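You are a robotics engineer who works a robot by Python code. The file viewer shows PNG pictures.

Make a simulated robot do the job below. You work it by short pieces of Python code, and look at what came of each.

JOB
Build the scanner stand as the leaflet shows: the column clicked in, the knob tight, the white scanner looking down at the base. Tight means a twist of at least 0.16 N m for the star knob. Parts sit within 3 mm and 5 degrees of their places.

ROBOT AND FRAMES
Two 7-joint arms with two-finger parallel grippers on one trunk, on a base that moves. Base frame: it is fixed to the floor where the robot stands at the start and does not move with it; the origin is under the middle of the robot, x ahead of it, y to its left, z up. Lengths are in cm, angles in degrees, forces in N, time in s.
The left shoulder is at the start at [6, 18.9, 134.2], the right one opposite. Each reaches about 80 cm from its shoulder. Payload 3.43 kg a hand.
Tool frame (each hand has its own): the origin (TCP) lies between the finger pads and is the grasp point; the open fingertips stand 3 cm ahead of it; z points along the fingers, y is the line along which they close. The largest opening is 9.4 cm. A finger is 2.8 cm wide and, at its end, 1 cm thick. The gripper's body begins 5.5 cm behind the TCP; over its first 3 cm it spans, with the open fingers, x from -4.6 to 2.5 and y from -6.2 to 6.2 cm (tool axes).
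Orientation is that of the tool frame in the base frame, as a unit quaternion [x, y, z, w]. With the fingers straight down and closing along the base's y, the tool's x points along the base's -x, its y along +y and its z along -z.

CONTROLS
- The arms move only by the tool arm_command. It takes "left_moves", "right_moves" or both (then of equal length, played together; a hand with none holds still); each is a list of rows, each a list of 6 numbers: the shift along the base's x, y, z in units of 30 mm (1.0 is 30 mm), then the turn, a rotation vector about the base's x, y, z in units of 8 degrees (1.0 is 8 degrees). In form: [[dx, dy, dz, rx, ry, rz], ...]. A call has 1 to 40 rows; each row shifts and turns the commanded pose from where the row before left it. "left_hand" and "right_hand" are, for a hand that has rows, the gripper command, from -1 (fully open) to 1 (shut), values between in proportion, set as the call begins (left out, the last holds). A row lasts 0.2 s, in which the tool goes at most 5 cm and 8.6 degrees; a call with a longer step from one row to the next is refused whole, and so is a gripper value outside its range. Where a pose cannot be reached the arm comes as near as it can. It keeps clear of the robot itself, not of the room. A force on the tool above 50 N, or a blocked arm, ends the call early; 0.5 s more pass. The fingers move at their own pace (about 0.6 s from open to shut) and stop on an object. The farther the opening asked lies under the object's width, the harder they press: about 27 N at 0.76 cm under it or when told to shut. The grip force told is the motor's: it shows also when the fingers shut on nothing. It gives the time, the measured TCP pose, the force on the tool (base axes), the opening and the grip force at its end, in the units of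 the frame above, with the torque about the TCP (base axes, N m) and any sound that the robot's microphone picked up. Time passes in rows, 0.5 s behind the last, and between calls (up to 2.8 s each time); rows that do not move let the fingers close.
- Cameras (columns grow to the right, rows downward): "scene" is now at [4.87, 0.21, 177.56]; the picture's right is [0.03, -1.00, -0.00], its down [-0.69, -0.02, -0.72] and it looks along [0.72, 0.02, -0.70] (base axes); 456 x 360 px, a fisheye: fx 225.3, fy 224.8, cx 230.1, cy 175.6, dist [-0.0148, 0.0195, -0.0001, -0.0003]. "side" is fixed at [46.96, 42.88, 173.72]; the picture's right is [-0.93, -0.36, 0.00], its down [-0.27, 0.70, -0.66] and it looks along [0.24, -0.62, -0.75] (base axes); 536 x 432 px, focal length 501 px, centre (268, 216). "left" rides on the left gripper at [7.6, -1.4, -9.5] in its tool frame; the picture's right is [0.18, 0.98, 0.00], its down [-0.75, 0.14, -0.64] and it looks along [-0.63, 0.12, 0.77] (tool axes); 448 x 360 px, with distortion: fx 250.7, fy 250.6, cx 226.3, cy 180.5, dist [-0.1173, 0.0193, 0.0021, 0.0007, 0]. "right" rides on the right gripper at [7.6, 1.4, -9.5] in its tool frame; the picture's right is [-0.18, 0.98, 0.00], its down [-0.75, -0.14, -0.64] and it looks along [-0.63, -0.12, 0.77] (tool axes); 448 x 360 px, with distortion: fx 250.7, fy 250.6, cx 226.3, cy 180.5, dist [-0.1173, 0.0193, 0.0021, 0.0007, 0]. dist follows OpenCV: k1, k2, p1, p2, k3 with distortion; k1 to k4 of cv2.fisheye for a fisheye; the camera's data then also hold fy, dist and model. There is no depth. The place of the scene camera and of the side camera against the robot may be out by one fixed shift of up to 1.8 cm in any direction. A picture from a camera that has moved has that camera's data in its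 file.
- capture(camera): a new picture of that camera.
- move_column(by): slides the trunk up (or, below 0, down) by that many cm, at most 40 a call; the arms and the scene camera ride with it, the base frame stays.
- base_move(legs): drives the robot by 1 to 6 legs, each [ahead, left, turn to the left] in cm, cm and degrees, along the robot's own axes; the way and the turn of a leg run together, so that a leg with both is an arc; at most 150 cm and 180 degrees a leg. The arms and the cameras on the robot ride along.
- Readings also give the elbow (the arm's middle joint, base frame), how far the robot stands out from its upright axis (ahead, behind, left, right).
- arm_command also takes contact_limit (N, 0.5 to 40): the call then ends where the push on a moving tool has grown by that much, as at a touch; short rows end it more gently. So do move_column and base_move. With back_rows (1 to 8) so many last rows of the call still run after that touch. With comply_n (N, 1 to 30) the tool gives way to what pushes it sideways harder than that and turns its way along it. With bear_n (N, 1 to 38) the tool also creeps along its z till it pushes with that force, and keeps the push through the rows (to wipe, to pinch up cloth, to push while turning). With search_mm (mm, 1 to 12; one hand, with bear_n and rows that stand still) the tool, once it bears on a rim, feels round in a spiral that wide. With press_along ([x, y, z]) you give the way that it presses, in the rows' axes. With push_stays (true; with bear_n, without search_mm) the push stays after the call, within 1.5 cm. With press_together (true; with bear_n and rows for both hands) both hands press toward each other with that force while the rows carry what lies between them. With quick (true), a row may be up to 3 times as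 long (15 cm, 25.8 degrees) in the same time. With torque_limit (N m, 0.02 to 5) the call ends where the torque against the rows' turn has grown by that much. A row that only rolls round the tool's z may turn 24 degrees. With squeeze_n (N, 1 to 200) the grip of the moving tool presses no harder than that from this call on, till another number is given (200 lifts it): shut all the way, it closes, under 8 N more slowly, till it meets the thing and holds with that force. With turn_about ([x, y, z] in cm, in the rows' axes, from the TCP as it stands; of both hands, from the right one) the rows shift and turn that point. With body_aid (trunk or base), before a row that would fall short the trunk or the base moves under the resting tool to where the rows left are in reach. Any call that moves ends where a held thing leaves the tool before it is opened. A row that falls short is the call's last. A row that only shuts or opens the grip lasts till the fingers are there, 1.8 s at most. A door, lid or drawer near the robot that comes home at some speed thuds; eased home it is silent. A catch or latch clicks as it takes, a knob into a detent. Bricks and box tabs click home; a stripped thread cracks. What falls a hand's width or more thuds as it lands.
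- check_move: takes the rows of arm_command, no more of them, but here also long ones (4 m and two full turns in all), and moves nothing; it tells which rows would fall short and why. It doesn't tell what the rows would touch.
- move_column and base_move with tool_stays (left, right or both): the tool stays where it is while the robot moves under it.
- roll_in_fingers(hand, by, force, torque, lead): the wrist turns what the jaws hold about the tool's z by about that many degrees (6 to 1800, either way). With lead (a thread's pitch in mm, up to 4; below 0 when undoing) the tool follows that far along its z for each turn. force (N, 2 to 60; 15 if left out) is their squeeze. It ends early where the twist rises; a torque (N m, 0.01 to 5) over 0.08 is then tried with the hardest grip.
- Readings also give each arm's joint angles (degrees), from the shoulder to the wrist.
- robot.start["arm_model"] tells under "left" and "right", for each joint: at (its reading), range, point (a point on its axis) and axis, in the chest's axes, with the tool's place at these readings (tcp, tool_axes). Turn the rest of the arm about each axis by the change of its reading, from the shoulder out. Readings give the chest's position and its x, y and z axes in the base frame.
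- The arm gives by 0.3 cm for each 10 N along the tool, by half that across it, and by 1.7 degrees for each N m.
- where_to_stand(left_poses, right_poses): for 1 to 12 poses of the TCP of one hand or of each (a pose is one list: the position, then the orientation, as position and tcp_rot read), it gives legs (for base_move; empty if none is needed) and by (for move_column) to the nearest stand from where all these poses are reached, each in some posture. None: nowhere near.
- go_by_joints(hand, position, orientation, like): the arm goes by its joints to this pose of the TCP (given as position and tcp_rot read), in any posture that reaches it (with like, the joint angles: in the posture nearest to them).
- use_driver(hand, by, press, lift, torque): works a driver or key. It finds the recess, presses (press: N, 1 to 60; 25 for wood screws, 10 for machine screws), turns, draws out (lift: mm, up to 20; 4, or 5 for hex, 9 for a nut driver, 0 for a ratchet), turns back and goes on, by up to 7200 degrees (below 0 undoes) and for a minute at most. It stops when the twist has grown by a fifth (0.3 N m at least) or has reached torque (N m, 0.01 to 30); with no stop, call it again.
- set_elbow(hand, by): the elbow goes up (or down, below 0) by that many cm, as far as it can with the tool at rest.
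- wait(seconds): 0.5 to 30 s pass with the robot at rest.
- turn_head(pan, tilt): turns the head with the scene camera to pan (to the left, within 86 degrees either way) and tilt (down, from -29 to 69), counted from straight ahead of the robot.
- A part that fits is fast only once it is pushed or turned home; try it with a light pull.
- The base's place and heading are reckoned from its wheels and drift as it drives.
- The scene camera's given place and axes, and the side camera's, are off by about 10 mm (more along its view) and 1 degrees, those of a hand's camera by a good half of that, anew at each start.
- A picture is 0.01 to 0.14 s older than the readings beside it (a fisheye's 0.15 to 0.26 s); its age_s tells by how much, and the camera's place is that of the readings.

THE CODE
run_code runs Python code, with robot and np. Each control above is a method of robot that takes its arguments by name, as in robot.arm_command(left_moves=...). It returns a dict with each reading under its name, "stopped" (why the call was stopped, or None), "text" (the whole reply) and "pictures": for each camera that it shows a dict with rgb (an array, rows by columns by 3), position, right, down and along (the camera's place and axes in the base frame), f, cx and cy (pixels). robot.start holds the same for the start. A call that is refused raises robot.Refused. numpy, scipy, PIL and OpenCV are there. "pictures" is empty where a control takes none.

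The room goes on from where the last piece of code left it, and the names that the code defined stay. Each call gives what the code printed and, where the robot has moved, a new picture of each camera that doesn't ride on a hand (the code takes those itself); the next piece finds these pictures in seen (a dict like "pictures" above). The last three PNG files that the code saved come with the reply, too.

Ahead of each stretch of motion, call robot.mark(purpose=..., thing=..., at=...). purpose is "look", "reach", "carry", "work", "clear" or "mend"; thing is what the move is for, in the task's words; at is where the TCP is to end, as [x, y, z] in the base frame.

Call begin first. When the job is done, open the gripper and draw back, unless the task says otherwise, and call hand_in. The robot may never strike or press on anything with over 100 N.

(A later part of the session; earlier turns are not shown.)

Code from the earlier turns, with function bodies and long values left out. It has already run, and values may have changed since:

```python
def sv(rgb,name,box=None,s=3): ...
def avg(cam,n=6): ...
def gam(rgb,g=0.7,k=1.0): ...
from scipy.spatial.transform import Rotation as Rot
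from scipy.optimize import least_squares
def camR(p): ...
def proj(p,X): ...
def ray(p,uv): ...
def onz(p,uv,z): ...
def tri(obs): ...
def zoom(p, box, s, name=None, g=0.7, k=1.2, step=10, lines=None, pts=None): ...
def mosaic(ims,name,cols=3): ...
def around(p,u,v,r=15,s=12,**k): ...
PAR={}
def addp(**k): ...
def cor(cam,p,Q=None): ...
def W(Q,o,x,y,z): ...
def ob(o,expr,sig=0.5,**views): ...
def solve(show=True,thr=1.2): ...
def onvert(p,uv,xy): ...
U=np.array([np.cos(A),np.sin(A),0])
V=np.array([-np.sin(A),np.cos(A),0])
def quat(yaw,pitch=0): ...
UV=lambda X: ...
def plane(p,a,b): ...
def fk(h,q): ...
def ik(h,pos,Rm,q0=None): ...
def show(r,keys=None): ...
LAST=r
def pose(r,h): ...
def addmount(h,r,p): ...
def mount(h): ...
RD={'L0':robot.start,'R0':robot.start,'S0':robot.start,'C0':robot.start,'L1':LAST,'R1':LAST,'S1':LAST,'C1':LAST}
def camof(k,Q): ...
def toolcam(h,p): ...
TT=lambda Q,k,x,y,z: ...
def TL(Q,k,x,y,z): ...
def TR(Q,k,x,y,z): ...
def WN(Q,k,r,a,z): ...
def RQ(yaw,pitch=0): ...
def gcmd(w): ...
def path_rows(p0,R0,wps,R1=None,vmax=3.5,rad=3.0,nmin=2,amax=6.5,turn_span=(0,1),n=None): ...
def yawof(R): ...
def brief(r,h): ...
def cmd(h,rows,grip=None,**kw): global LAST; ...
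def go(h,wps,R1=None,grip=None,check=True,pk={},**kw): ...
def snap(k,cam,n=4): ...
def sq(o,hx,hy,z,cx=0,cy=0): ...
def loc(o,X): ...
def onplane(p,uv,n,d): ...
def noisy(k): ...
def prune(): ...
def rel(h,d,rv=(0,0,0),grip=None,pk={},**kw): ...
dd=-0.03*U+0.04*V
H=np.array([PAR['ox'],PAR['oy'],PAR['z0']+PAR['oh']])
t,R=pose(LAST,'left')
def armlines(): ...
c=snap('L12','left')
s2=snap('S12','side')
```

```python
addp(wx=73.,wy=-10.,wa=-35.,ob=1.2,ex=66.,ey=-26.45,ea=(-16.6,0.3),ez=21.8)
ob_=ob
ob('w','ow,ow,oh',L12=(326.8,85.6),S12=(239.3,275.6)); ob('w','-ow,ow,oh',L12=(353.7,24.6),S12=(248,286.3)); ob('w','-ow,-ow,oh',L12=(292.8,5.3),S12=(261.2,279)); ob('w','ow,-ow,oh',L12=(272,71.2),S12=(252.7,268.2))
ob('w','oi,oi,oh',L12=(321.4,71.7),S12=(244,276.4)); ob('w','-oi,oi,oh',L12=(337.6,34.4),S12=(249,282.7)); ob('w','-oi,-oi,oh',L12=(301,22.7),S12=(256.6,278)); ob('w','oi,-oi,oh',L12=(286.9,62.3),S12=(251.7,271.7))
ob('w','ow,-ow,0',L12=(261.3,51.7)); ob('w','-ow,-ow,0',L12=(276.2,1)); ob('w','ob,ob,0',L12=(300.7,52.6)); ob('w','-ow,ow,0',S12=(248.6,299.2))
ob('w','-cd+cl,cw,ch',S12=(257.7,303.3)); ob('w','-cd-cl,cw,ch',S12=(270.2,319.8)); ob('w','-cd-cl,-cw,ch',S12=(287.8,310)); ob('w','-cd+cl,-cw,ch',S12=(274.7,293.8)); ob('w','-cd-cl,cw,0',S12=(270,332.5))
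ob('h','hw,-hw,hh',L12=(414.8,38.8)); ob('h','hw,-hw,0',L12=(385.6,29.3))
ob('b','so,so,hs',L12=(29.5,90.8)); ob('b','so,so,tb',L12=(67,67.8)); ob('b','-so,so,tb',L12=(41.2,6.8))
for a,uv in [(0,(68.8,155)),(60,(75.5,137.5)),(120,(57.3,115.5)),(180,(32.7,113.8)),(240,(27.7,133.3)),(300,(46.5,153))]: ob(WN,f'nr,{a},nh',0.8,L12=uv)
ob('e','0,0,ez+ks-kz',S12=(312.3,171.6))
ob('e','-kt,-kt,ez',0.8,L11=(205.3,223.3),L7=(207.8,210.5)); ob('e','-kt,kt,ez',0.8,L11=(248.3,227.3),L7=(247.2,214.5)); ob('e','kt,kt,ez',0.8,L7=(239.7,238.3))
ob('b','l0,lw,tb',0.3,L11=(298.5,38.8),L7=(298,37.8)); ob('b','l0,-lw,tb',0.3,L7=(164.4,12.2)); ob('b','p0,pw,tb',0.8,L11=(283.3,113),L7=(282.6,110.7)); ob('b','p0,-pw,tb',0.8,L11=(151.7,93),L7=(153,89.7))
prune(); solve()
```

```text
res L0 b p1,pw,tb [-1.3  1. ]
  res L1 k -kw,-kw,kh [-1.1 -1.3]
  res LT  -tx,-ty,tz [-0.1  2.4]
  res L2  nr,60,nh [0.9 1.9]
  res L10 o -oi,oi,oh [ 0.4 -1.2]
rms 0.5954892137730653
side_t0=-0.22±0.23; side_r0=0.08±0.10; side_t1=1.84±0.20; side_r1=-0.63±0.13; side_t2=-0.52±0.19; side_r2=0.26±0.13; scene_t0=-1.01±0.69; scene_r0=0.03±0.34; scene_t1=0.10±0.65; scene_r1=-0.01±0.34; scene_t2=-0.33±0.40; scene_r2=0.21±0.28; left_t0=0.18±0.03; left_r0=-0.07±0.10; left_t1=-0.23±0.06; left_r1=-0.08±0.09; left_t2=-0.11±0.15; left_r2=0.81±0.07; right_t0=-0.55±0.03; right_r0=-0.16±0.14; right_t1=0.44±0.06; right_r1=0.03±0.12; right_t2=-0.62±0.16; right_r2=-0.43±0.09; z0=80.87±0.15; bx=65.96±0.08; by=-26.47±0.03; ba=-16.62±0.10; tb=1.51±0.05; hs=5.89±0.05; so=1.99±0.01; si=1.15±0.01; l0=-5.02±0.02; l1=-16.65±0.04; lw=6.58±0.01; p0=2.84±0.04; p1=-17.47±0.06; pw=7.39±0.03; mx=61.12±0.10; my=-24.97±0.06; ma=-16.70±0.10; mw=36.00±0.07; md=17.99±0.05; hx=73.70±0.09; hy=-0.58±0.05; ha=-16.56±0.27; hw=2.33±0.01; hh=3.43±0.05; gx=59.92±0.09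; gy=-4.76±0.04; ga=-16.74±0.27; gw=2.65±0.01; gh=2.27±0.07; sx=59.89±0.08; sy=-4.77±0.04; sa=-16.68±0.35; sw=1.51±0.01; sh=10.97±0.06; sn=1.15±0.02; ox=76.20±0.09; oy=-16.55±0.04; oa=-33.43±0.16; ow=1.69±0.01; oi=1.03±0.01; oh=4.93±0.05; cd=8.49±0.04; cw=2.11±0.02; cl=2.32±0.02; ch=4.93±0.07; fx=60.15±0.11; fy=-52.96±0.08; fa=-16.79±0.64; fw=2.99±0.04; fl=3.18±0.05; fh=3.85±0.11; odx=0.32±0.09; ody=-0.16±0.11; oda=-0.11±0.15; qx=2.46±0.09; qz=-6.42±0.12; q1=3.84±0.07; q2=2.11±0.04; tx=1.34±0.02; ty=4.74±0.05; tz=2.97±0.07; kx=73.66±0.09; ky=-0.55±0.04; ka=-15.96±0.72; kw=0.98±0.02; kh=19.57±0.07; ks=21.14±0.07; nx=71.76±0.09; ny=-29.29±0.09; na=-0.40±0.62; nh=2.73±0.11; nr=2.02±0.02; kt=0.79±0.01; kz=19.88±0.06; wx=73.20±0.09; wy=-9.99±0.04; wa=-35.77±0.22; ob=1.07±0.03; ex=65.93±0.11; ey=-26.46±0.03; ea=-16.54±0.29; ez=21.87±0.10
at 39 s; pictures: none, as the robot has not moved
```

```python
H=np.array([PAR['wx'],PAR['wy'],PAR['z0']+PAR['oh']])
robot.mark(purpose='reach',thing='orange arm',at=(H+[0,0,0.6]).round(1).tolist())
t,R=pose(LAST,'left')
rel('left',[H+[0,0,4.9]-t,H+[0,0,3.9]-t],rv=[0,0,PAR['wa']+33.3],pk=dict(vmax=2.5,rad=1))
def armlines(o='w'): return [sq(o,PAR['ow'],PAR['ow'],PAR['oh']),sq(o,PAR['oi'],PAR['oi'],PAR['oh']),sq(o,PAR['cl'],PAR['cw'],PAR['ch'],-PAR['cd'])]
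c=snap('L13','left',2)
zoom(c,(160,0,300,190),6,'a.png',g=0.6,k=1.3,lines=armlines())
def orange(p,X):
    u,v=proj(p,X)[0]; r,g,b=p['rgb'][int(round(v)),int(round(u))].astype(float); return r>1.35*g and r>1.8*b
ok=[orange(c,X) for X in sq('w',1.36,1.36,PAR['oh'])[:4]]; print(ok)
if all(ok):
    t,R=pose(LAST,'left')
    rel('left',[H+[0,0,0.6]-t],pk=dict(vmax=1.5))
    cmd('left',[[0]*6]*2,1.0); GA=LAST
    c=snap('L14','left')
    zoom(c,(150,0,320,230),5,'b.png',g=0.6,k=1.3,lines=armlines())
```

```text
left t 40.7 pos [73.17 -9.98 89.62] yaw -35.38 zlean [-0.1  -0.33] F [0.3, -0.8, 0.3] M [0.01, 0.0, 0.03] w 6.01 gf 0.0 stopped None
   > left joints allow a turn about the tool's z of: [150.0, -190.0]
[np.True_, np.True_, np.True_, np.True_]
left t 41.8 pos [73.11 -9.86 86.41] yaw -35.38 zlean [-0.1  -0.33] F [0.0, 0.1, -0.2] M [0.0, -0.03, 0.0] w 6.01 gf 0.1 stopped None
   > left joints allow a turn about the tool's z of: [150.0, -190.0]
left t 42.9 pos [73.12 -9.88 86.52] yaw -35.75 zlean [ 0.11 -0.04] F [-0.4, -0.6, 5.3] M [0.07, -0.09, 0.06] w 3.33 gf 26.9 stopped None
   > left_mean force: [-0.37, 0.5, 3.33]
   > right_mean force: [0.0, -0.12, -0.1]
   > left joints allow a turn about the tool's z of: [150.0, -190.0]
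at 43 s; pictures: scene, side, a.png, b.png
```

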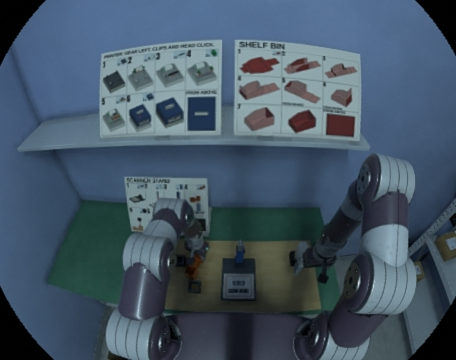

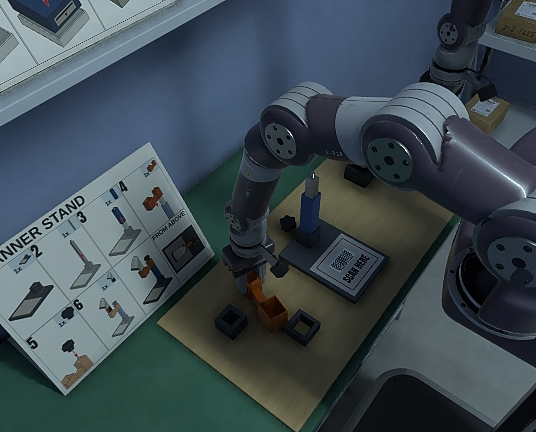

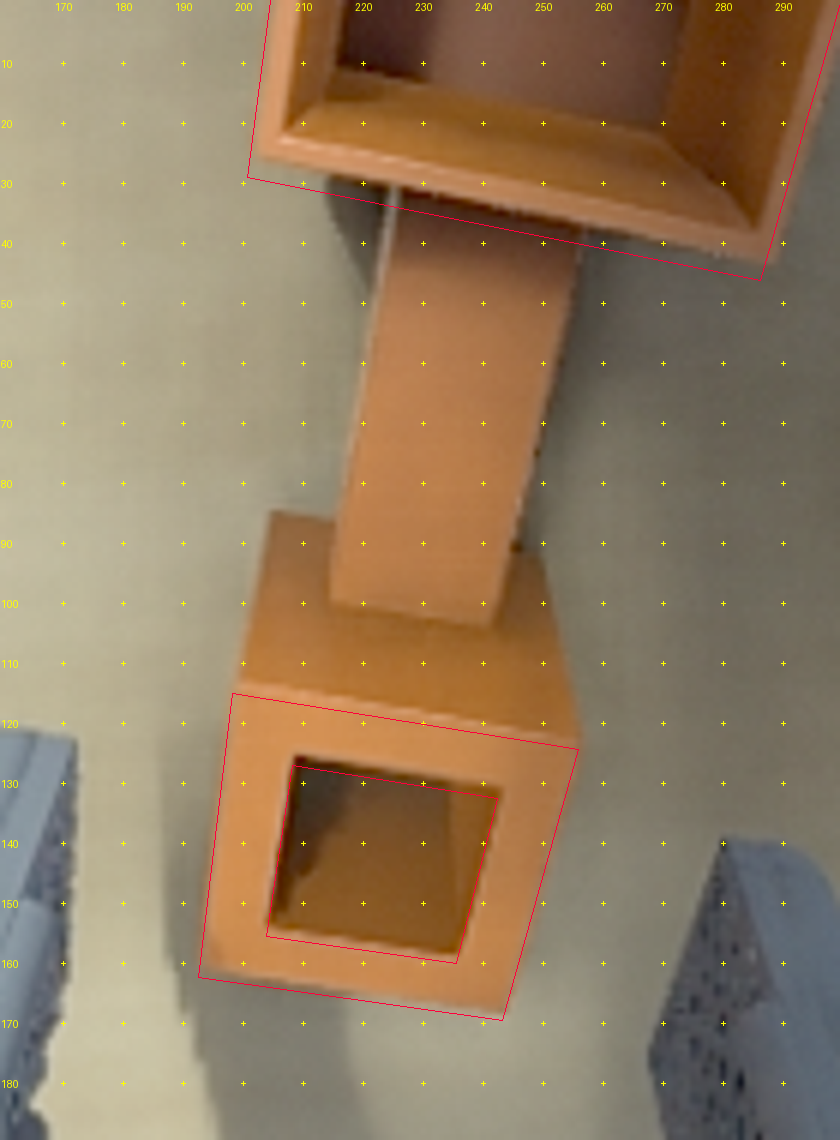

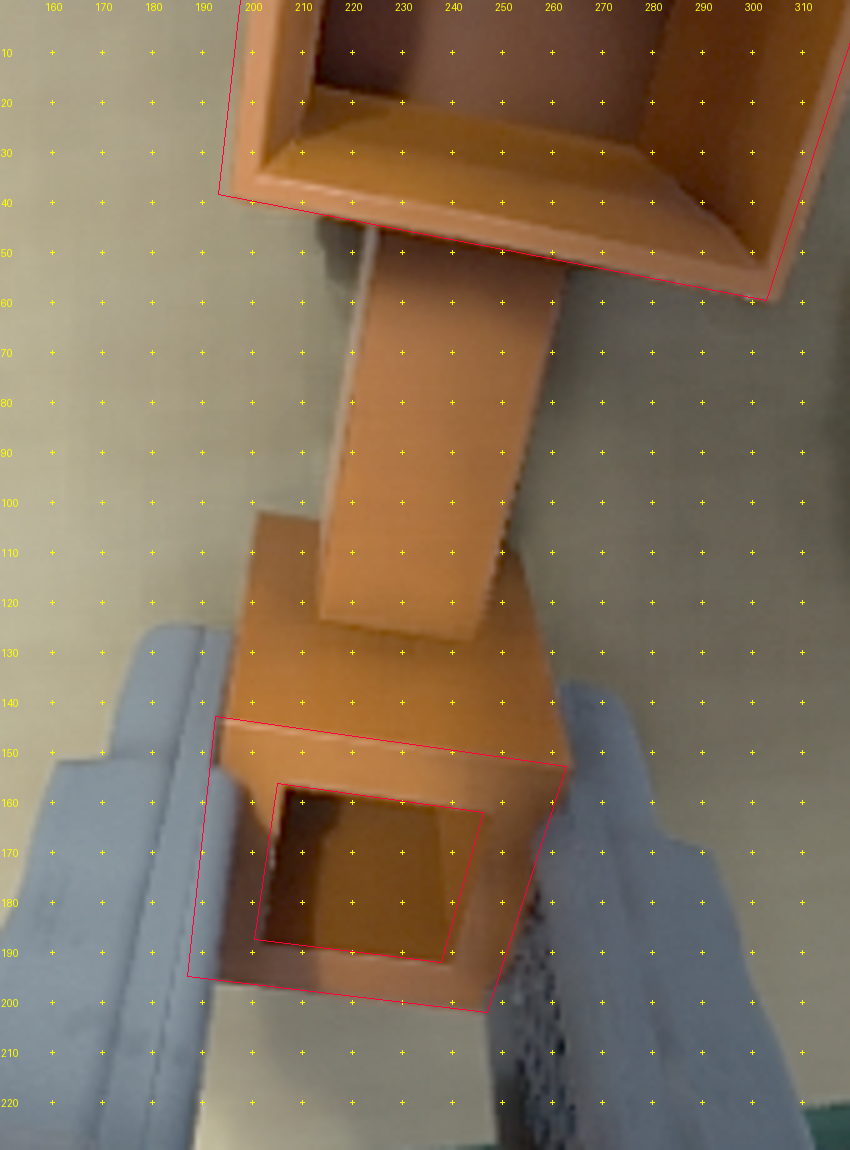

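```python
robot.mark(purpose='carry',thing='orange arm',at=[65.87,-26.44,103.4])
t,R=pose(LAST,'left'); T=np.array([65.96,-26.47,109.2])-0.1*U
rows=path_rows(t,Rot.identity(),[[t[0],t[1],99.],T+7*V+[0,0,2.4],T+[0,0,2.4],T],Rot.from_rotvec([0,0,-16.6+35.6],degrees=True),vmax=3.2,rad=[6,3,1.8],turn_span=(0.15,0.8))
print(robot.check_move(left_moves=rows)['text'])
cmd('left',rows)
c=snap('L15','left'); s2=snap('S15','side')
Ls=[sq('b',1,1,21.55),sq('b',1.5,1.5,PAR['hs']+PAR['sh']),sq('b',PAR['so'],PAR['so'],PAR['hs'])]
zoom(c,(150,0,320,230),6,'b.png',g=0.6,k=1.3,lines=Ls)
zoom(s2,(290,140,370,230),12,'c.png',g=0.6,k=1.3,lines=Ls)
```

```text
every row is in reach
left t 46.6 pos [ 65.92 -26.61 109.  ] yaw -16.55 zlean [ 0.1  -0.13] F [1.0, 0.4, 0.5] M [0.0, 0.0, -0.02] w 3.33 gf 26.6 stopped None
   > left joints allow a turn about the tool's z of: [200.0, -140.0]
at 47 s; pictures: scene, side, b.png, c.png
```

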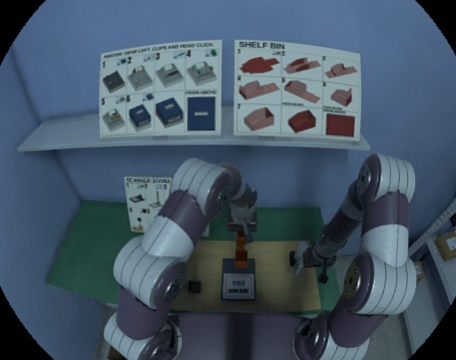

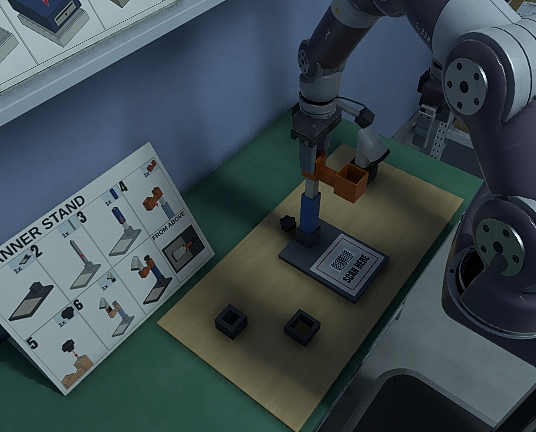

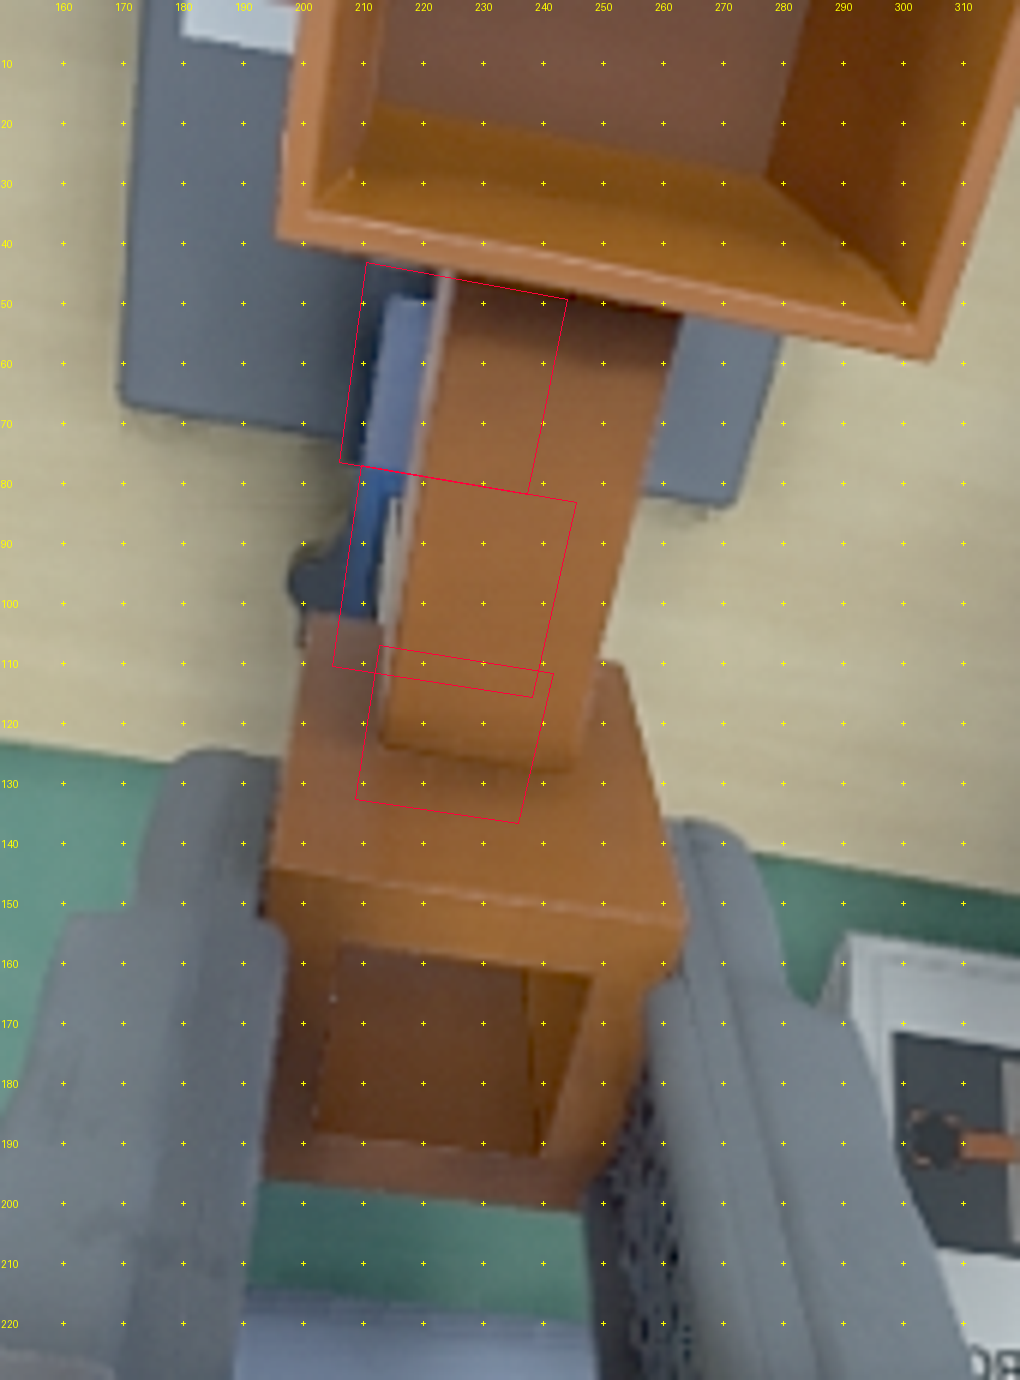

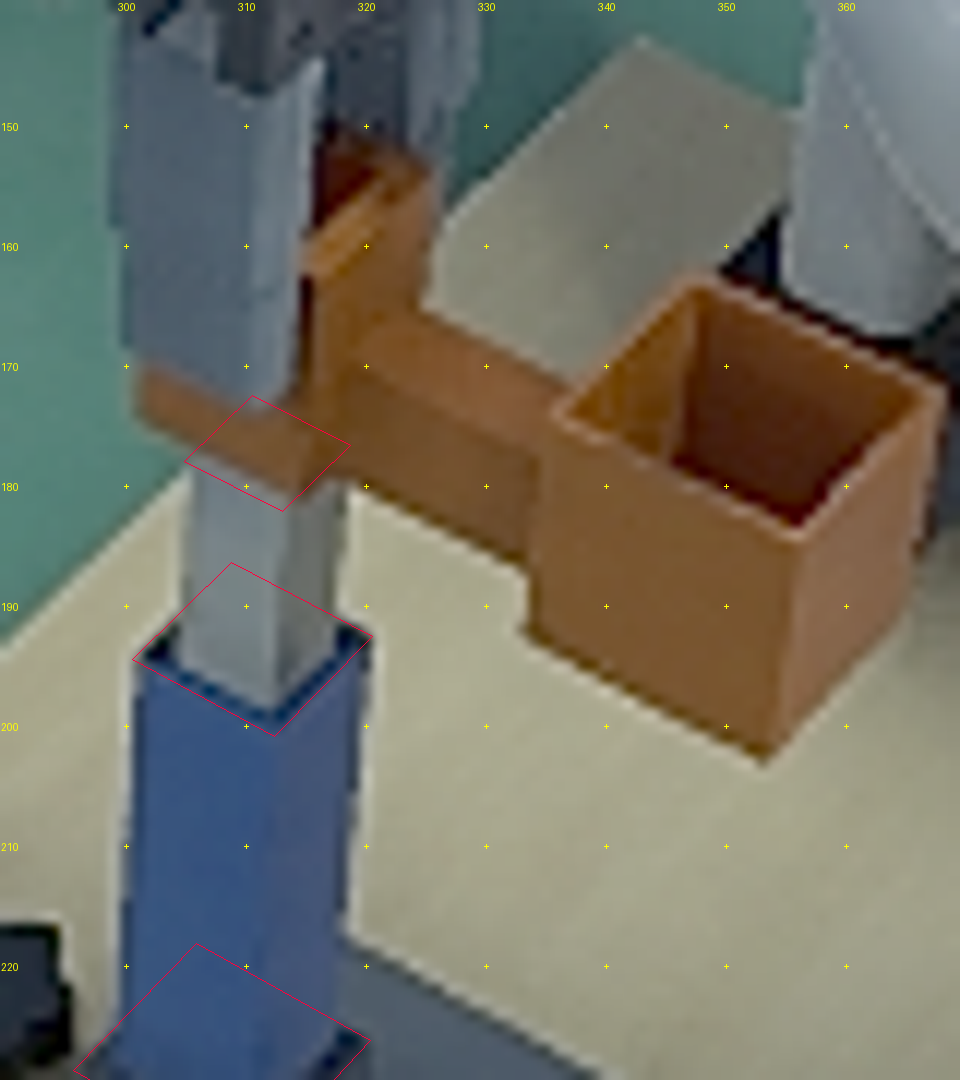

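```python
def fitpose(obs,x0):
    # obs: (camera, local point, uv); pose in the stand's frame
    def X(x,l): 
        p=Rot.from_rotvec(x[3:],degrees=True).apply(l)+x[:3]; return W(PAR,'b',*p)
    def f(x): return np.r_[np.concatenate([(proj(cm,X(x,l))[0]-uv)/0.6 for cm,l,uv in obs]),x[3:5]/2]
    s=least_squares(f,x0); print('pose',s.x,'rms',np.sqrt(np.mean(s.fun**2))); return s.x
ow,oi,oh,cd,cl,cw,ch=[PAR[k] for k in 'ow oi oh cd cl cw ch'.split()]
oL=[(c,(-ow,-ow,0),(200.8,101.4)),(c,(-ow,ow,0),(253.3,109.8)),(c,(-ow,-ow,oh),(193.6,143.5)),(c,(-ow,ow,oh),(264,153.5)),(c,(-oi,-oi,oh),(206.2,156.7)),(c,(-oi,oi,oh),(247.9,162.3)),(c,(oi,oi,oh),(239.5,192.4)),(c,(oi,-oi,oh),(201.6,187.8)),(c,(-cd+cl,-cw,ch),(195,39.2)),(c,(-cd+cl,cw,ch),(305,60))]
oS=[(s2,(ow,ow,0),(300.2,174.2)),(s2,(-ow,ow,0),(314.3,181.7)),(s2,(-cd+cl,cw,ch),(334.5,174)),(s2,(-cd-cl,cw,ch),(356,185)),(s2,(-cd-cl,-cw,ch),(368.7,171.8)),(s2,(-cd+cl,-cw,ch),(347.3,161.5)),(s2,(-cd-cl,cw,0),(353.3,203.7)),(s2,(-cd+cl,cw,0),(332.8,192.4))]
fitpose(oL,np.array([0,0,22.5,0,0,0.])); xx=fitpose(oL+oS,np.array([0,0,22.5,0,0,0.]))
print(loc('b',pose(LAST,'left')[0]),loc('b',pose(RD['L7'],'left')[0]),loc('b',[PAR['ex'],PAR['ey'],0]))
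ct=camof('LT',PAR)
print([onplane(ct,uv,[0,0,1],-2.75) for uv in [(207.8,210.5),(247.2,214.5),(239.7,238.3)]])
print([onplane(ct,uv,[0,0,1],0.72) for uv in [(206.2,156.7),(247.9,162.3),(239.5,192.4),(201.6,187.8)]])
```

```text
pose [-0.052 -0.134 22.628 -0.627  0.122  0.049] rms 0.30601288446913383
pose [-0.036 -0.129 22.62  -0.575  0.006  0.009] rms 0.4295186336627094
[-0.003 -0.146 28.133] [ 0.102  0.063 19.073] [ -0.038   0.005 -80.867]
[array([ 0.846, -0.741, -2.75 ]), array([ 0.871,  0.819, -2.75 ]), array([-0.677,  0.845, -2.75 ])]
[array([ 0.935, -0.998,  0.72 ]), array([0.944, 1.097, 0.72 ]), array([-1.128,  1.102,  0.72 ]), array([-1.134, -0.995,  0.72 ])]
at 47 s; pictures: none, as the robot has not moved
```

```python
dd=0.02*U+0.13*V
rel('left',[dd+[0,0,-0.4],dd+[0,0,-6.2]],rv=0.2*U,pk=dict(vmax=0.9,rad=0.2),contact_limit=8)
c=snap('L16','left'); s2=snap('S16','side')
zoom(c,(150,0,320,230),5,'b.png',g=0.6,k=1.3)
zoom(s2,(290,150,370,230),10,'c.png',g=0.6,k=1.3,lines=Ls[1:])
```

```text
left t 49.9 pos [ 65.9  -26.41 103.52] yaw -16.55 zlean [ 0.21 -0.15] F [-0.9, 0.3, 0.3] M [0.02, -0.08, 0.02] w 3.33 gf 27.1 stopped stopped in row 9 (left hand): the force on the tool changed by as much as was asked; the commanded pose now lies on the row's line, as far along as the tool got
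   > left joints allow a turn about the tool's z of: [200.0, -140.0]
   > stopped in row 9 (left hand): the force on the tool changed by as much as was asked; the commanded pose now lies on the row's line, as far along as the tool got
at 50 s; pictures: scene, side, b.png, c.png
```

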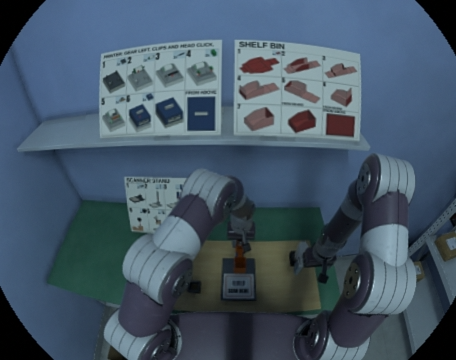

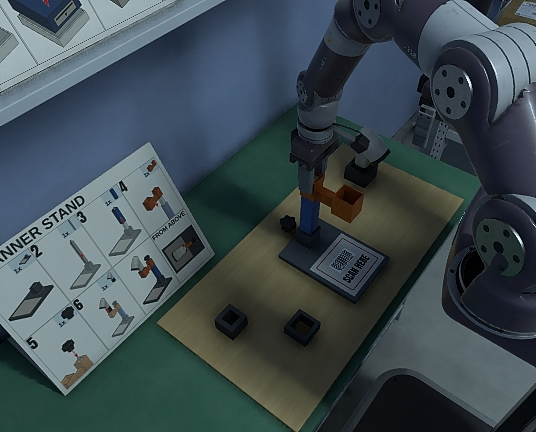

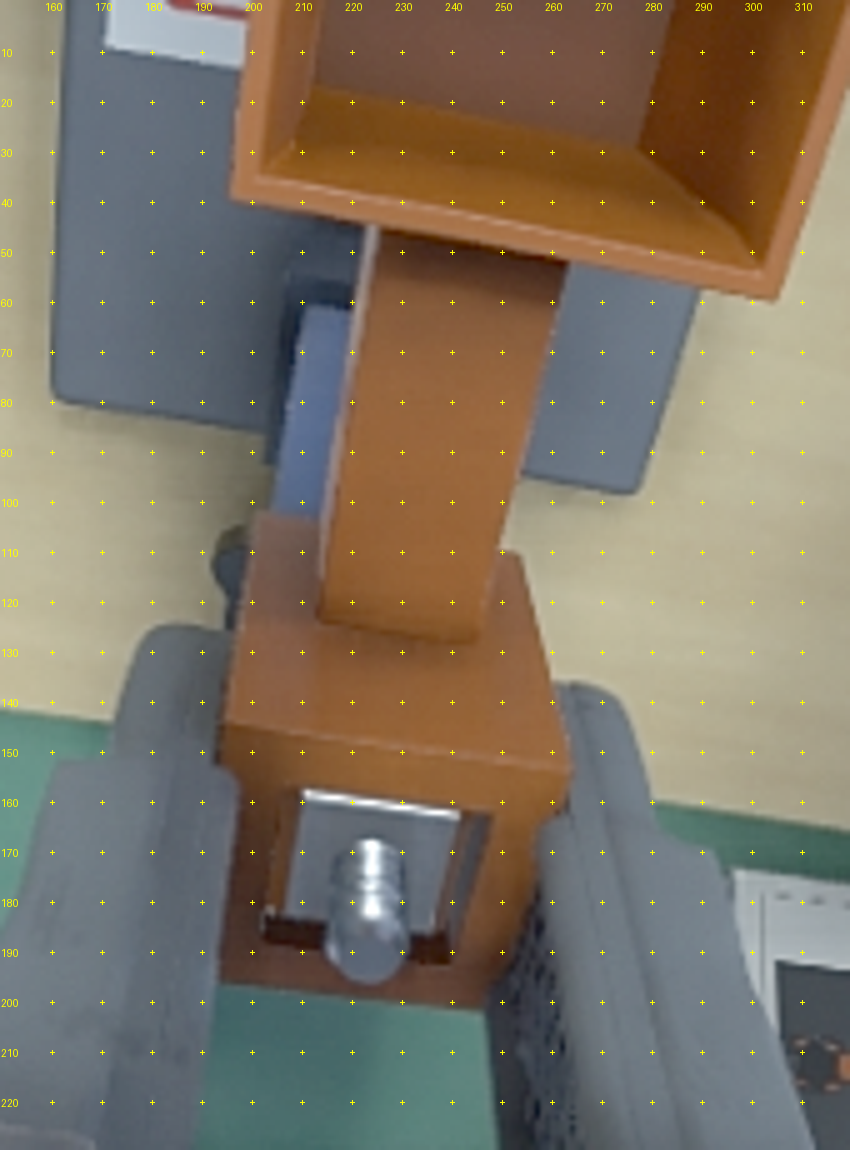

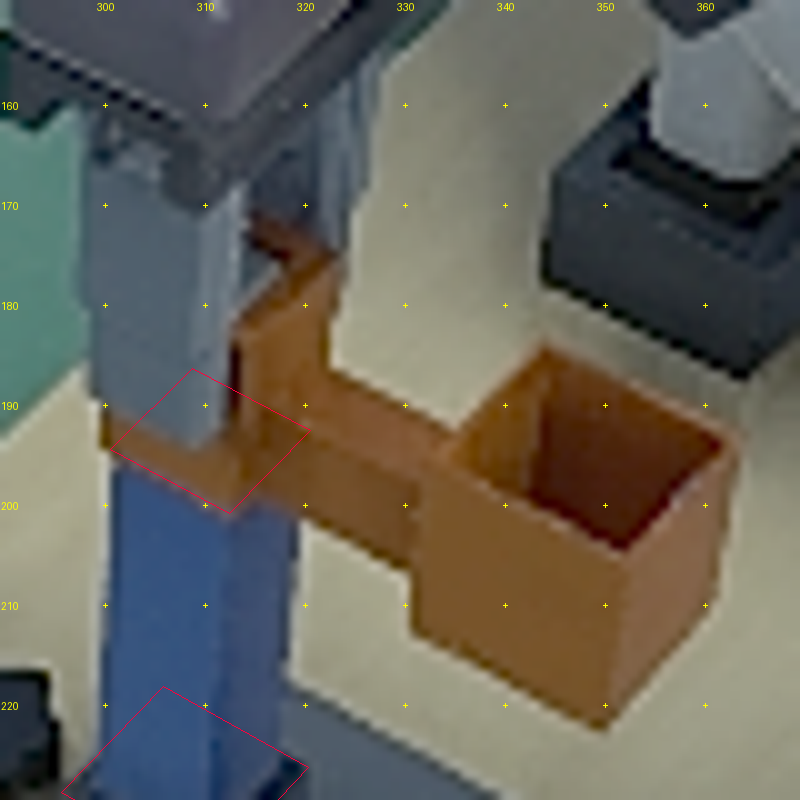

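```python
def chain(r,h,q=None,dz=0):
    q=r[h+'_joint angles'] if q is None else q
    p,R,pts=fk(h,q); Cx=np.array(r['chest axes']).T; c0=np.array(r['chest position'])+[0,0,dz]
    return c0+Cx@p,Cx@R,pts@Cx.T+c0
def circ(cn,ax,rad):
    ax=ax/np.linalg.norm(ax); a=np.cross(ax,[1,0.3,0.1]); a/=np.linalg.norm(a); b=np.cross(ax,a)
    return [cn+rad*(np.cos(t)*a+np.sin(t)*b) for t in np.linspace(0,2*np.pi,40)]
def overlay(k,box,s,name):
    r=RD[k]; t,R=pose(r,'left'); p,_,pts=chain(r,'left'); pts=pts+(t-p); print(k,t-p,r['left_joint angles'])
    L=[]
    for z in (-10.5,-13.5,-17): L.append(circ(t+R[:,2]*z,R[:,2],3.5))
    ax=pts[4]-pts[5]; ax/=np.linalg.norm(ax)
    for d in (0,4,8,12): L.append(circ(pts[5]+ax*d,ax,3.5))
    for z in (-5.5,-8.5): L.append([t+R@np.array([x,y,z]) for x,y in [(2.5,4.7),(2.5,-4.7),(-2.5,-4.7),(-2.5,4.7),(2.5,4.7)]])
    return zoom(camof(k,PAR),box,s,name,g=0.6,k=1.3,lines=L,pts=[t+R@np.array([7.65,-1.4,-9.5]),pts[5]])
overlay('S12',(205,90,305,265),7,'a.png'); overlay('S1',(275,30,385,235),6,'b.png'); overlay('S10',(280,0,395,150),8,'c.png')
```

```text
S12 [ 0.185 -0.091 -0.027] [-8.8, 77.2, 15.8, 58.2, 0.4, 28.9, -7.8]
S1 [ 0.409  0.009 -0.19 ] [-18.3, 33.4, 25.4, 101.8, -0.1, 19.4, 18.4]
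S10 [ 0.049 -0.057 -0.053] [-26.4, 35.2, 13.3, 88.4, 0.0, 42.8, 26.3]
at 50 s; pictures: a.png, b.png, c.png
```

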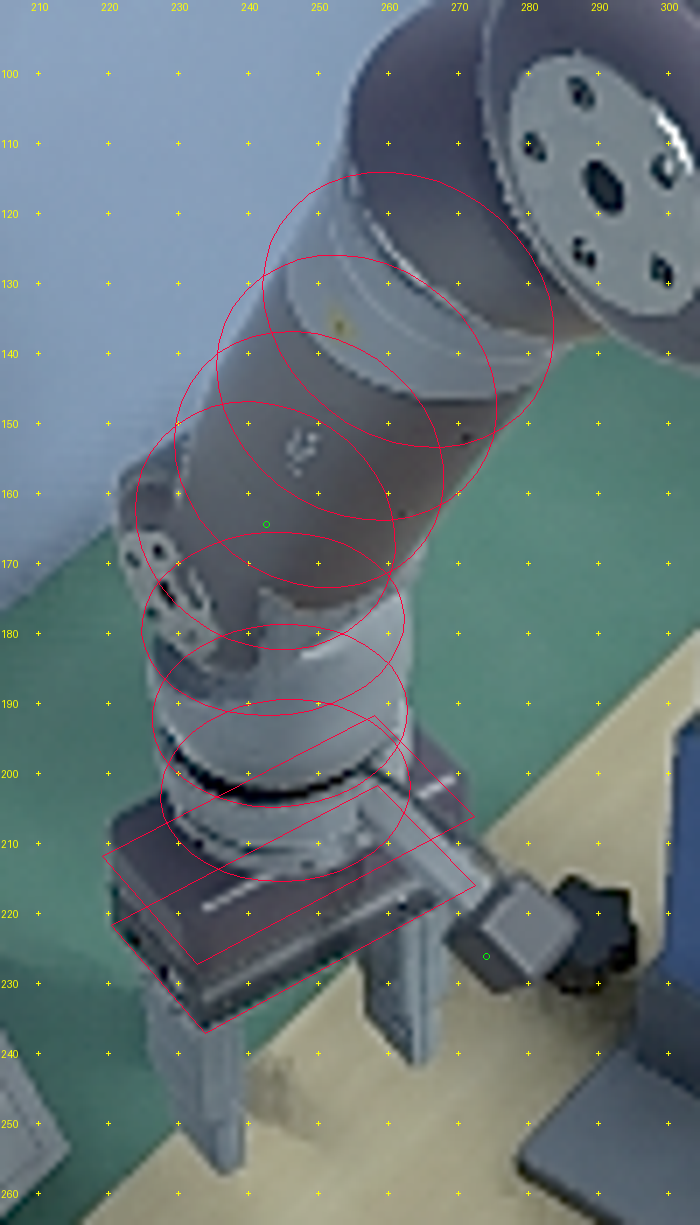

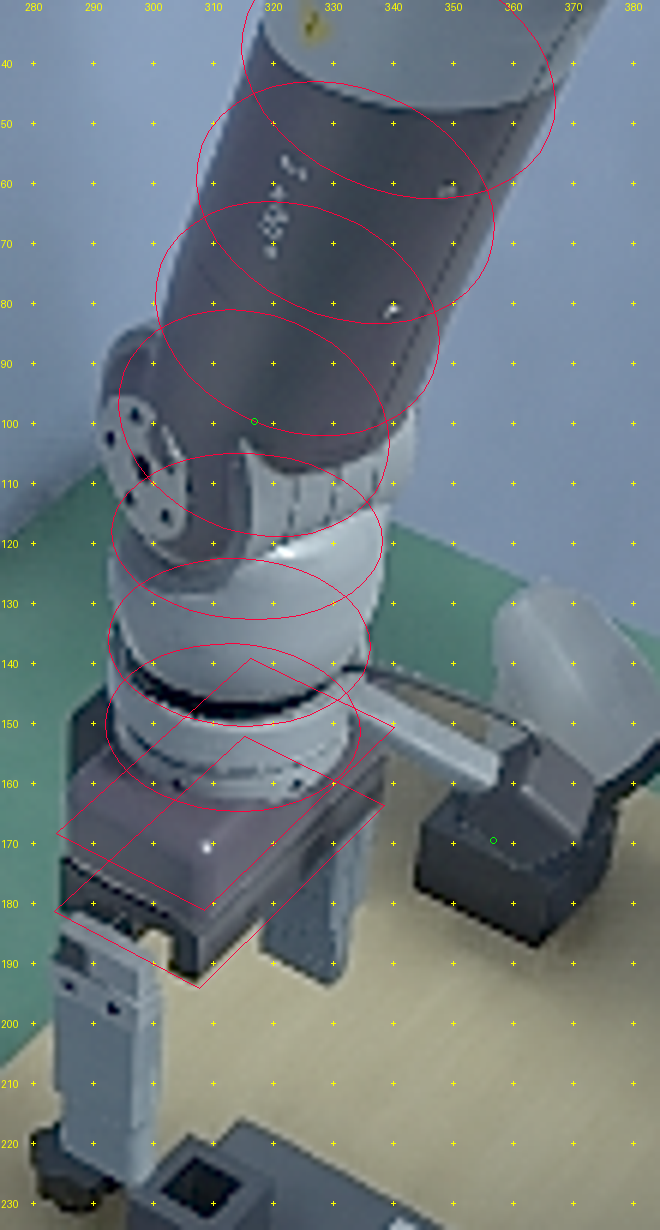

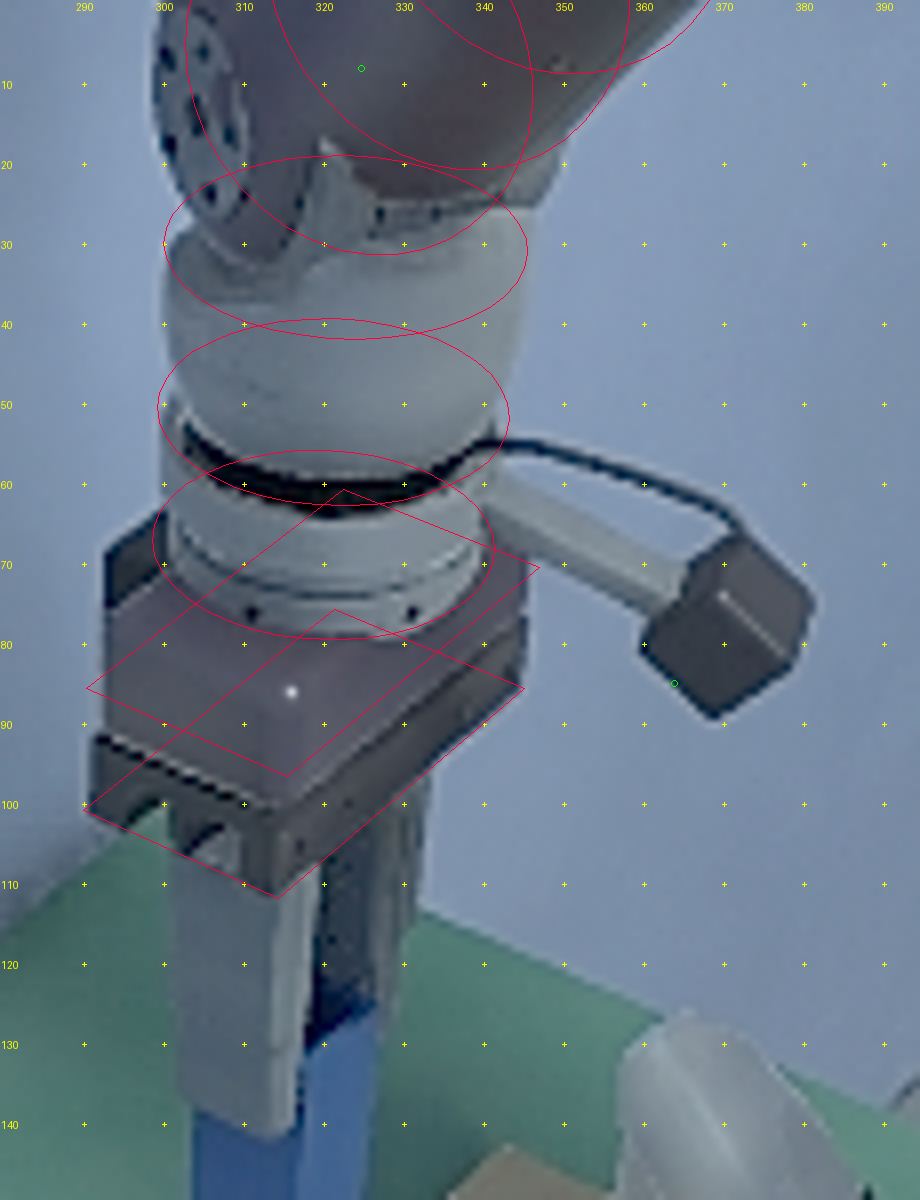

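```python
def boxpts(lo,hi,st=0.4):
    g=np.meshgrid(*[np.linspace(a,b,max(2,int((b-a)/st)+1)) for a,b in zip(lo,hi)]); P=np.array([x.ravel() for x in g]).T
    return P[(np.isclose(P,lo)|np.isclose(P,hi)).any(1)]
def cylpts(a,b,r,st=0.5):
    a,b=np.array(a,float),np.array(b,float); n=int(np.linalg.norm(b-a)/st)+2; C=np.array(circ(np.zeros(3),b-a,r))
    return np.vstack([C+a+(b-a)*s for s in np.linspace(0,1,n)])
def handpts(h,w):
    mt,mR=mount(h); sg=np.sign(mt[1])
    return dict(body=np.vstack([boxpts([-2.5,-4.7,-10],[2.5,4.7,-5.5]),boxpts([-4.6,-2.5,-10],[0,2.5,-5.5])]),
      fing=np.vstack([boxpts([-1.4,w/2-.2,-6],[1.4,w/2+1.5,0.2]),boxpts([-1.4,-w/2-1.5,-6],[1.4,-w/2+.2,0.2]),boxpts([-1.4,w/2,0],[1.4,w/2+1,3]),boxpts([-1.4,-w/2-1,0],[1.4,-w/2,3])]),
      wrist=cylpts([0,0,-10],[0,0,-18],3.45),
      cam=np.vstack([boxpts([-1.4,-1.4,-2.7],[1.4,1.4,0.1])@mR.T+mt,cylpts([3,0.55*sg,-12],[8.3,1.5*sg,-10.7],0.75),cylpts([3,0.55*sg,-13.5],[9,1.6*sg,-12.8],0.5)]))
STAND=[([-17.5,-7.4,0],[2.85,7.4,1.5]),([-2,-2,0],[2,2,5.9]),([-1.55,-1.55,5.9],[1.55,1.55,16.95]),([-1.7,-1.7,16.95],[1.7,1.7,21.95]),([-.35,-.35,21.9],[.35,.35,23.2]),([-6.2,-.8,16.95],[0,.8,20]),([-10.8,-2.12,16.95],[-6.15,2.12,21.95])]
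def sdf(P):
    a=np.radians(PAR['ba']); d=P-np.array([PAR['bx'],PAR['by'],PAR['z0']]); L=np.c_[d[:,0]*np.cos(a)+d[:,1]*np.sin(a),-d[:,0]*np.sin(a)+d[:,1]*np.cos(a),d[:,2]]
    out=1e9
    for lo,hi in STAND:
        q=np.maximum(np.array(lo)-L,L-np.array(hi)); out=min(out,(np.linalg.norm(np.maximum(q,0),axis=1)+np.minimum(q.max(1),0)).min())
    return round(float(out),2)
def clear(h,t,R,w,q0=None):
    Cx=np.array(LAST['chest axes']).T; c0=np.array(LAST['chest position'])
    q,e=ik(h,Cx.T@(t-c0),Rot.from_matrix(Cx.T@R).as_matrix(),q0 if q0 is not None else LAST[h+'_joint angles'])
    p,_,pts=chain(LAST,h,q); pts=pts+t-p; ax=pts[4]-pts[5]; ax/=np.linalg.norm(ax); j6=np.cross(ax,R[:,2]); j6/=np.linalg.norm(j6)
    o={k:sdf(P@R.T+t) for k,P in handpts(h,w).items()}
    o['fore']=sdf(cylpts(pts[5]+ax*1.5,pts[4],3.6)); o['j6']=sdf(cylpts(pts[5]-3.8*j6,pts[5]+3.8*j6,3.0))
    return o,q.round(0),round(e,2)
K=np.array([PAR['nx'],PAR['ny'],PAR['z0']]); print(K,loc('b',K))
for h in ('left','right'):
    for yaw in (-65,-60,-55,0,5,10,15): print(h,yaw,*clear(h,K+[0,0,4.0],RQ(yaw).as_matrix(),5.5))
```

```text
[ 71.762 -29.29   80.867] [ 6.362 -1.043  0.   ]
left -65 {'body': 0.32, 'fing': -0.22, 'wrist': 1.22, 'cam': 0.2, 'fore': 1.62, 'j6': 1.74} [-24. 106.  -1.  32.   0.  44. -24.] 0.0
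left -60 {'body': 0.68, 'fing': -0.08, 'wrist': 1.22, 'cam': -0.16, 'fore': 1.62, 'j6': 1.74} [-24. 106.  -1.  32.   0.  44. -19.] 0.0
left -55 {'body': 0.96, 'fing': 0.09, 'wrist': 1.21, 'cam': -0.72, 'fore': 1.62, 'j6': 1.74} [-24. 106.  -1.  32.   0.  44. -14.] 0.0
left 0 {'body': 1.37, 'fing': 1.1, 'wrist': 1.22, 'cam': 0.99, 'fore': 1.62, 'j6': 1.74} [-24. 106.  -1.  32.   0.  44.  41.] 0.0
left 5 {'body': 1.02, 'fing': 0.83, 'wrist': 1.22, 'cam': 1.37, 'fore': 1.62, 'j6': 1.74} [-24. 106.  -1.  32.   0.  44.  46.] 0.0
left 10 {'body': 0.67, 'fing': 0.58, 'wrist': 1.21, 'cam': 1.75, 'fore': 1.62, 'j6': 1.74} [-24. 106.  -1.  32.   0.  44.  51.] 0.0
left 15 {'body': 0.24, 'fing': 0.35, 'wrist': 1.22, 'cam': 2.09, 'fore': 1.62, 'j6': 1.74} [-24. 106.  -1.  32.   0.  44.  56.] 0.0
right -65 {'body': 0.32, 'fing': -0.22, 'wrist': 1.22, 'cam': 2.02, 'fore': 1.89, 'j6': 1.35} [-20. 100.   1.  43.  -0.  37.  68.] 0.0
right -60 {'body': 0.68, 'fing': -0.08, 'wrist': 1.22, 'cam': 1.6, 'fore': 1.89, 'j6': 1.35} [-20. 100.   1.  43.  -0.  37.  63.] 0.0
right -55 {'body': 0.96, 'fing': 0.09, 'wrist': 1.21, 'cam': 1.16, 'fore': 1.89, 'j6': 1.35} [-20. 100.   1.  43.  -0.  37.  58.] 0.0
right 0 {'body': 1.37, 'fing': 1.1, 'wrist': 1.22, 'cam': -1.13, 'fore': 1.89, 'j6': 1.35} [-20. 100.   1.  43.  -0.  37.   3.] 0.0
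right 5 {'body': 1.02, 'fing': 0.83, 'wrist': 1.22, 'cam': -0.54, 'fore': 1.89, 'j6': 1.35} [-20. 100.   1.  43.  -0.  37.  -2.] 0.0
right 10 {'body': 0.67, 'fing': 0.58, 'wrist': 1.21, 'cam': 0.04, 'fore': 1.89, 'j6': 1.35} [-20. 100.   1.  43.  -0.  37.  -7.] 0.0
right 15 {'body': 0.24, 'fing': 0.35, 'wrist': 1.22, 'cam': 0.56, 'fore': 1.89, 'j6': 1.35} [-20. 100.   1.  43.  -0.  37. -12.] 0.0
at 50 s; pictures: none, as the robot has not moved
```

```python
def sim(h,rows,w):
    t,R=pose(LAST,h); R=Rot.from_matrix(R); q=None
    for r in rows:
        t=t+3*np.array(r[:3]); R=Rot.from_rotvec(8*np.array(r[3:]),degrees=True)*R
        o,q,e=clear(h,t,R.as_matrix(),w,q); print(loc('b',t).round(1),round(yawof(R.as_matrix())),o,e)
t,R=pose(LAST,'left')
wp=[[t[0],t[1],109.5],W(PAR,'b',7.2,-2.6,28.0),W(PAR,'b',7.0,-2.4,12.0),K+[0,0,7.3]]
rows=path_rows(t,Rot.identity(),wp,Rot.from_rotvec([0,0,17.3],degrees=True),vmax=2.6,rad=[3,4,2.5],turn_span=(0.12,0.42))
sim('left',rows,5.4); print(robot.check_move(left_moves=rows+[[0,0,-1.2,0,0,0]])['text'])
```

```text
[-0.1  0.  23.4] -17 {'body': 5.74, 'fing': 0.96, 'wrist': 10.63, 'cam': 9.98, 'fore': 20.56, 'j6': 17.74} 0.0
[-0.1  0.  25.3] -17 {'body': 7.64, 'fing': 1.04, 'wrist': 12.48, 'cam': 11.88, 'fore': 22.32, 'j6': 19.65} 0.0
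[ 0.5 -0.2 27.7] -14 {'body': 9.97, 'fing': 2.6, 'wrist': 14.67, 'cam': 14.21, 'fore': 24.32, 'j6': 21.98} 0.0
[ 2.6 -0.9 28.4] -10 {'body': 10.68, 'fing': 2.57, 'wrist': 15.18, 'cam': 14.93, 'fore': 24.57, 'j6': 22.79} 0.0
[ 4.9 -1.8 28. ] -5 {'body': 10.42, 'fing': 3.23, 'wrist': 14.86, 'cam': 14.18, 'fore': 23.96, 'j6': 22.75} 0.0
[ 6.7 -2.4 26.5] -1 {'body': 9.22, 'fing': 3.03, 'wrist': 13.65, 'cam': 12.79, 'fore': 22.45, 'j6': 21.67} 0.0
[ 7.1 -2.5 24.1] 1 {'body': 7.11, 'fing': 3.02, 'wrist': 11.5, 'cam': 10.76, 'fore': 20.21, 'j6': 19.54} 0.0
[ 7.1 -2.5 21.7] 1 {'body': 5.0, 'fing': 2.83, 'wrist': 9.19, 'cam': 8.67, 'fore': 17.87, 'j6': 17.2} 0.0
[ 7.1 -2.5 19.2] 1 {'body': 3.15, 'fing': 2.79, 'wrist': 6.97, 'cam': 6.83, 'fore': 15.52, 'j6': 14.89} 0.0
[ 7.1 -2.5 16.7] 1 {'body': 1.57, 'fing': 2.75, 'wrist': 5.0, 'cam': 4.92, 'fore': 13.17, 'j6': 12.64} 0.0
[ 7.  -2.4 14.3] 1 {'body': 1.5, 'fing': 2.71, 'wrist': 2.98, 'cam': 3.57, 'fore': 10.81, 'j6': 10.44} 0.0
[ 6.9 -2.2 11.8] 1 {'body': 1.38, 'fing': 2.59, 'wrist': 1.76, 'cam': 2.42, 'fore': 8.46, 'j6': 8.29} 0.0
[ 6.7 -1.7  9.4] 1 {'body': 1.18, 'fing': 2.29, 'wrist': 1.45, 'cam': 1.49, 'fore': 6.17, 'j6': 6.12} 0.0
[ 6.4 -1.2  7.8] 1 {'body': 1.12, 'fing': 2.0, 'wrist': 1.22, 'cam': 0.98, 'fore': 4.67, 'j6': 4.54} 0.0
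[ 6.4 -1.   7.3] 1 {'body': 1.09, 'fing': 1.93, 'wrist': 1.15, 'cam': 0.81, 'fore': 4.17, 'j6': 4.03} 0.0
every row is in reach
at 50 s; pictures: scene, side
```

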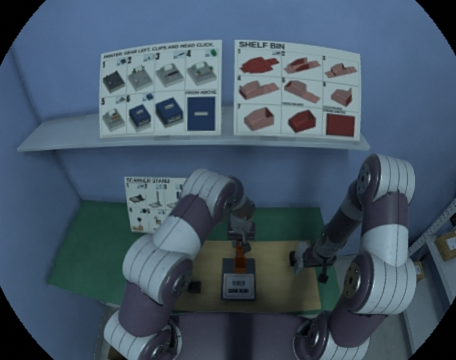

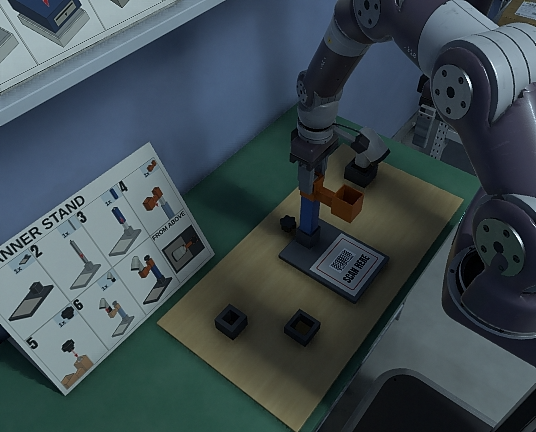

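```python
t,R=pose(LAST,'left')
robot.mark(purpose='clear',thing='orange arm',at=[t[0],t[1],107.5])
cmd('left',[[0]*6],gcmd(5.4))
robot.mark(purpose='reach',thing='star knob',at=(K+[0,0,3.8]).round(1).tolist())
t,R=pose(LAST,'left')
wp=[[t[0],t[1],108.2],W(PAR,'b',7.4,-2.6,27.0),W(PAR,'b',7.1,-2.4,14.0),W(PAR,'b',6.8,-1.9,8.6)]
rows=path_rows(t,Rot.identity(),wp,Rot.from_rotvec([0,0,17.3],degrees=True),vmax=2.4,rad=[2.5,3.5,2.5],turn_span=(0.12,0.42))
cmd('left',rows)
c=snap('L17','left'); s2=snap('S17','side')
KP=lambda:[WN(PAR,0,PAR['nr'],a,PAR['nh']) for a in range(0,360,60)]
zoom(c,(120,0,448,240),4,'b.png',g=0.6,k=1.3,pts=KP(),lines=[sq('b',PAR['so'],PAR['so'],PAR['hs'])])
zoom(s2,(255,110,370,250),8,'c.png',g=0.6,k=1.3)
```

```text
left t 50.5 pos [ 65.93 -26.41 103.53] yaw -16.55 zlean [ 0.21 -0.15] F [0.0, 0.2, -0.1] M [-0.02, 0.0, 0.0] w 5.39 gf 0.0 stopped None
   > left_mean force: [-0.55, -0.18, 0.23]
   > right_mean force: [-0.14, 0.04, -0.08]
   > left joints allow a turn about the tool's z of: [200.0, -140.0]
left t 53.8 pos [ 72.09 -30.24  89.6 ] yaw 0.69 zlean [0.11 0.57] F [0.5, 0.1, 0.6] M [-0.02, 0.01, 0.03] w 5.39 gf 0.0 stopped None
   > left joints allow a turn about the tool's z of: [210.0, -130.0]
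at 54 s; pictures: scene, side, b.png, c.png
```

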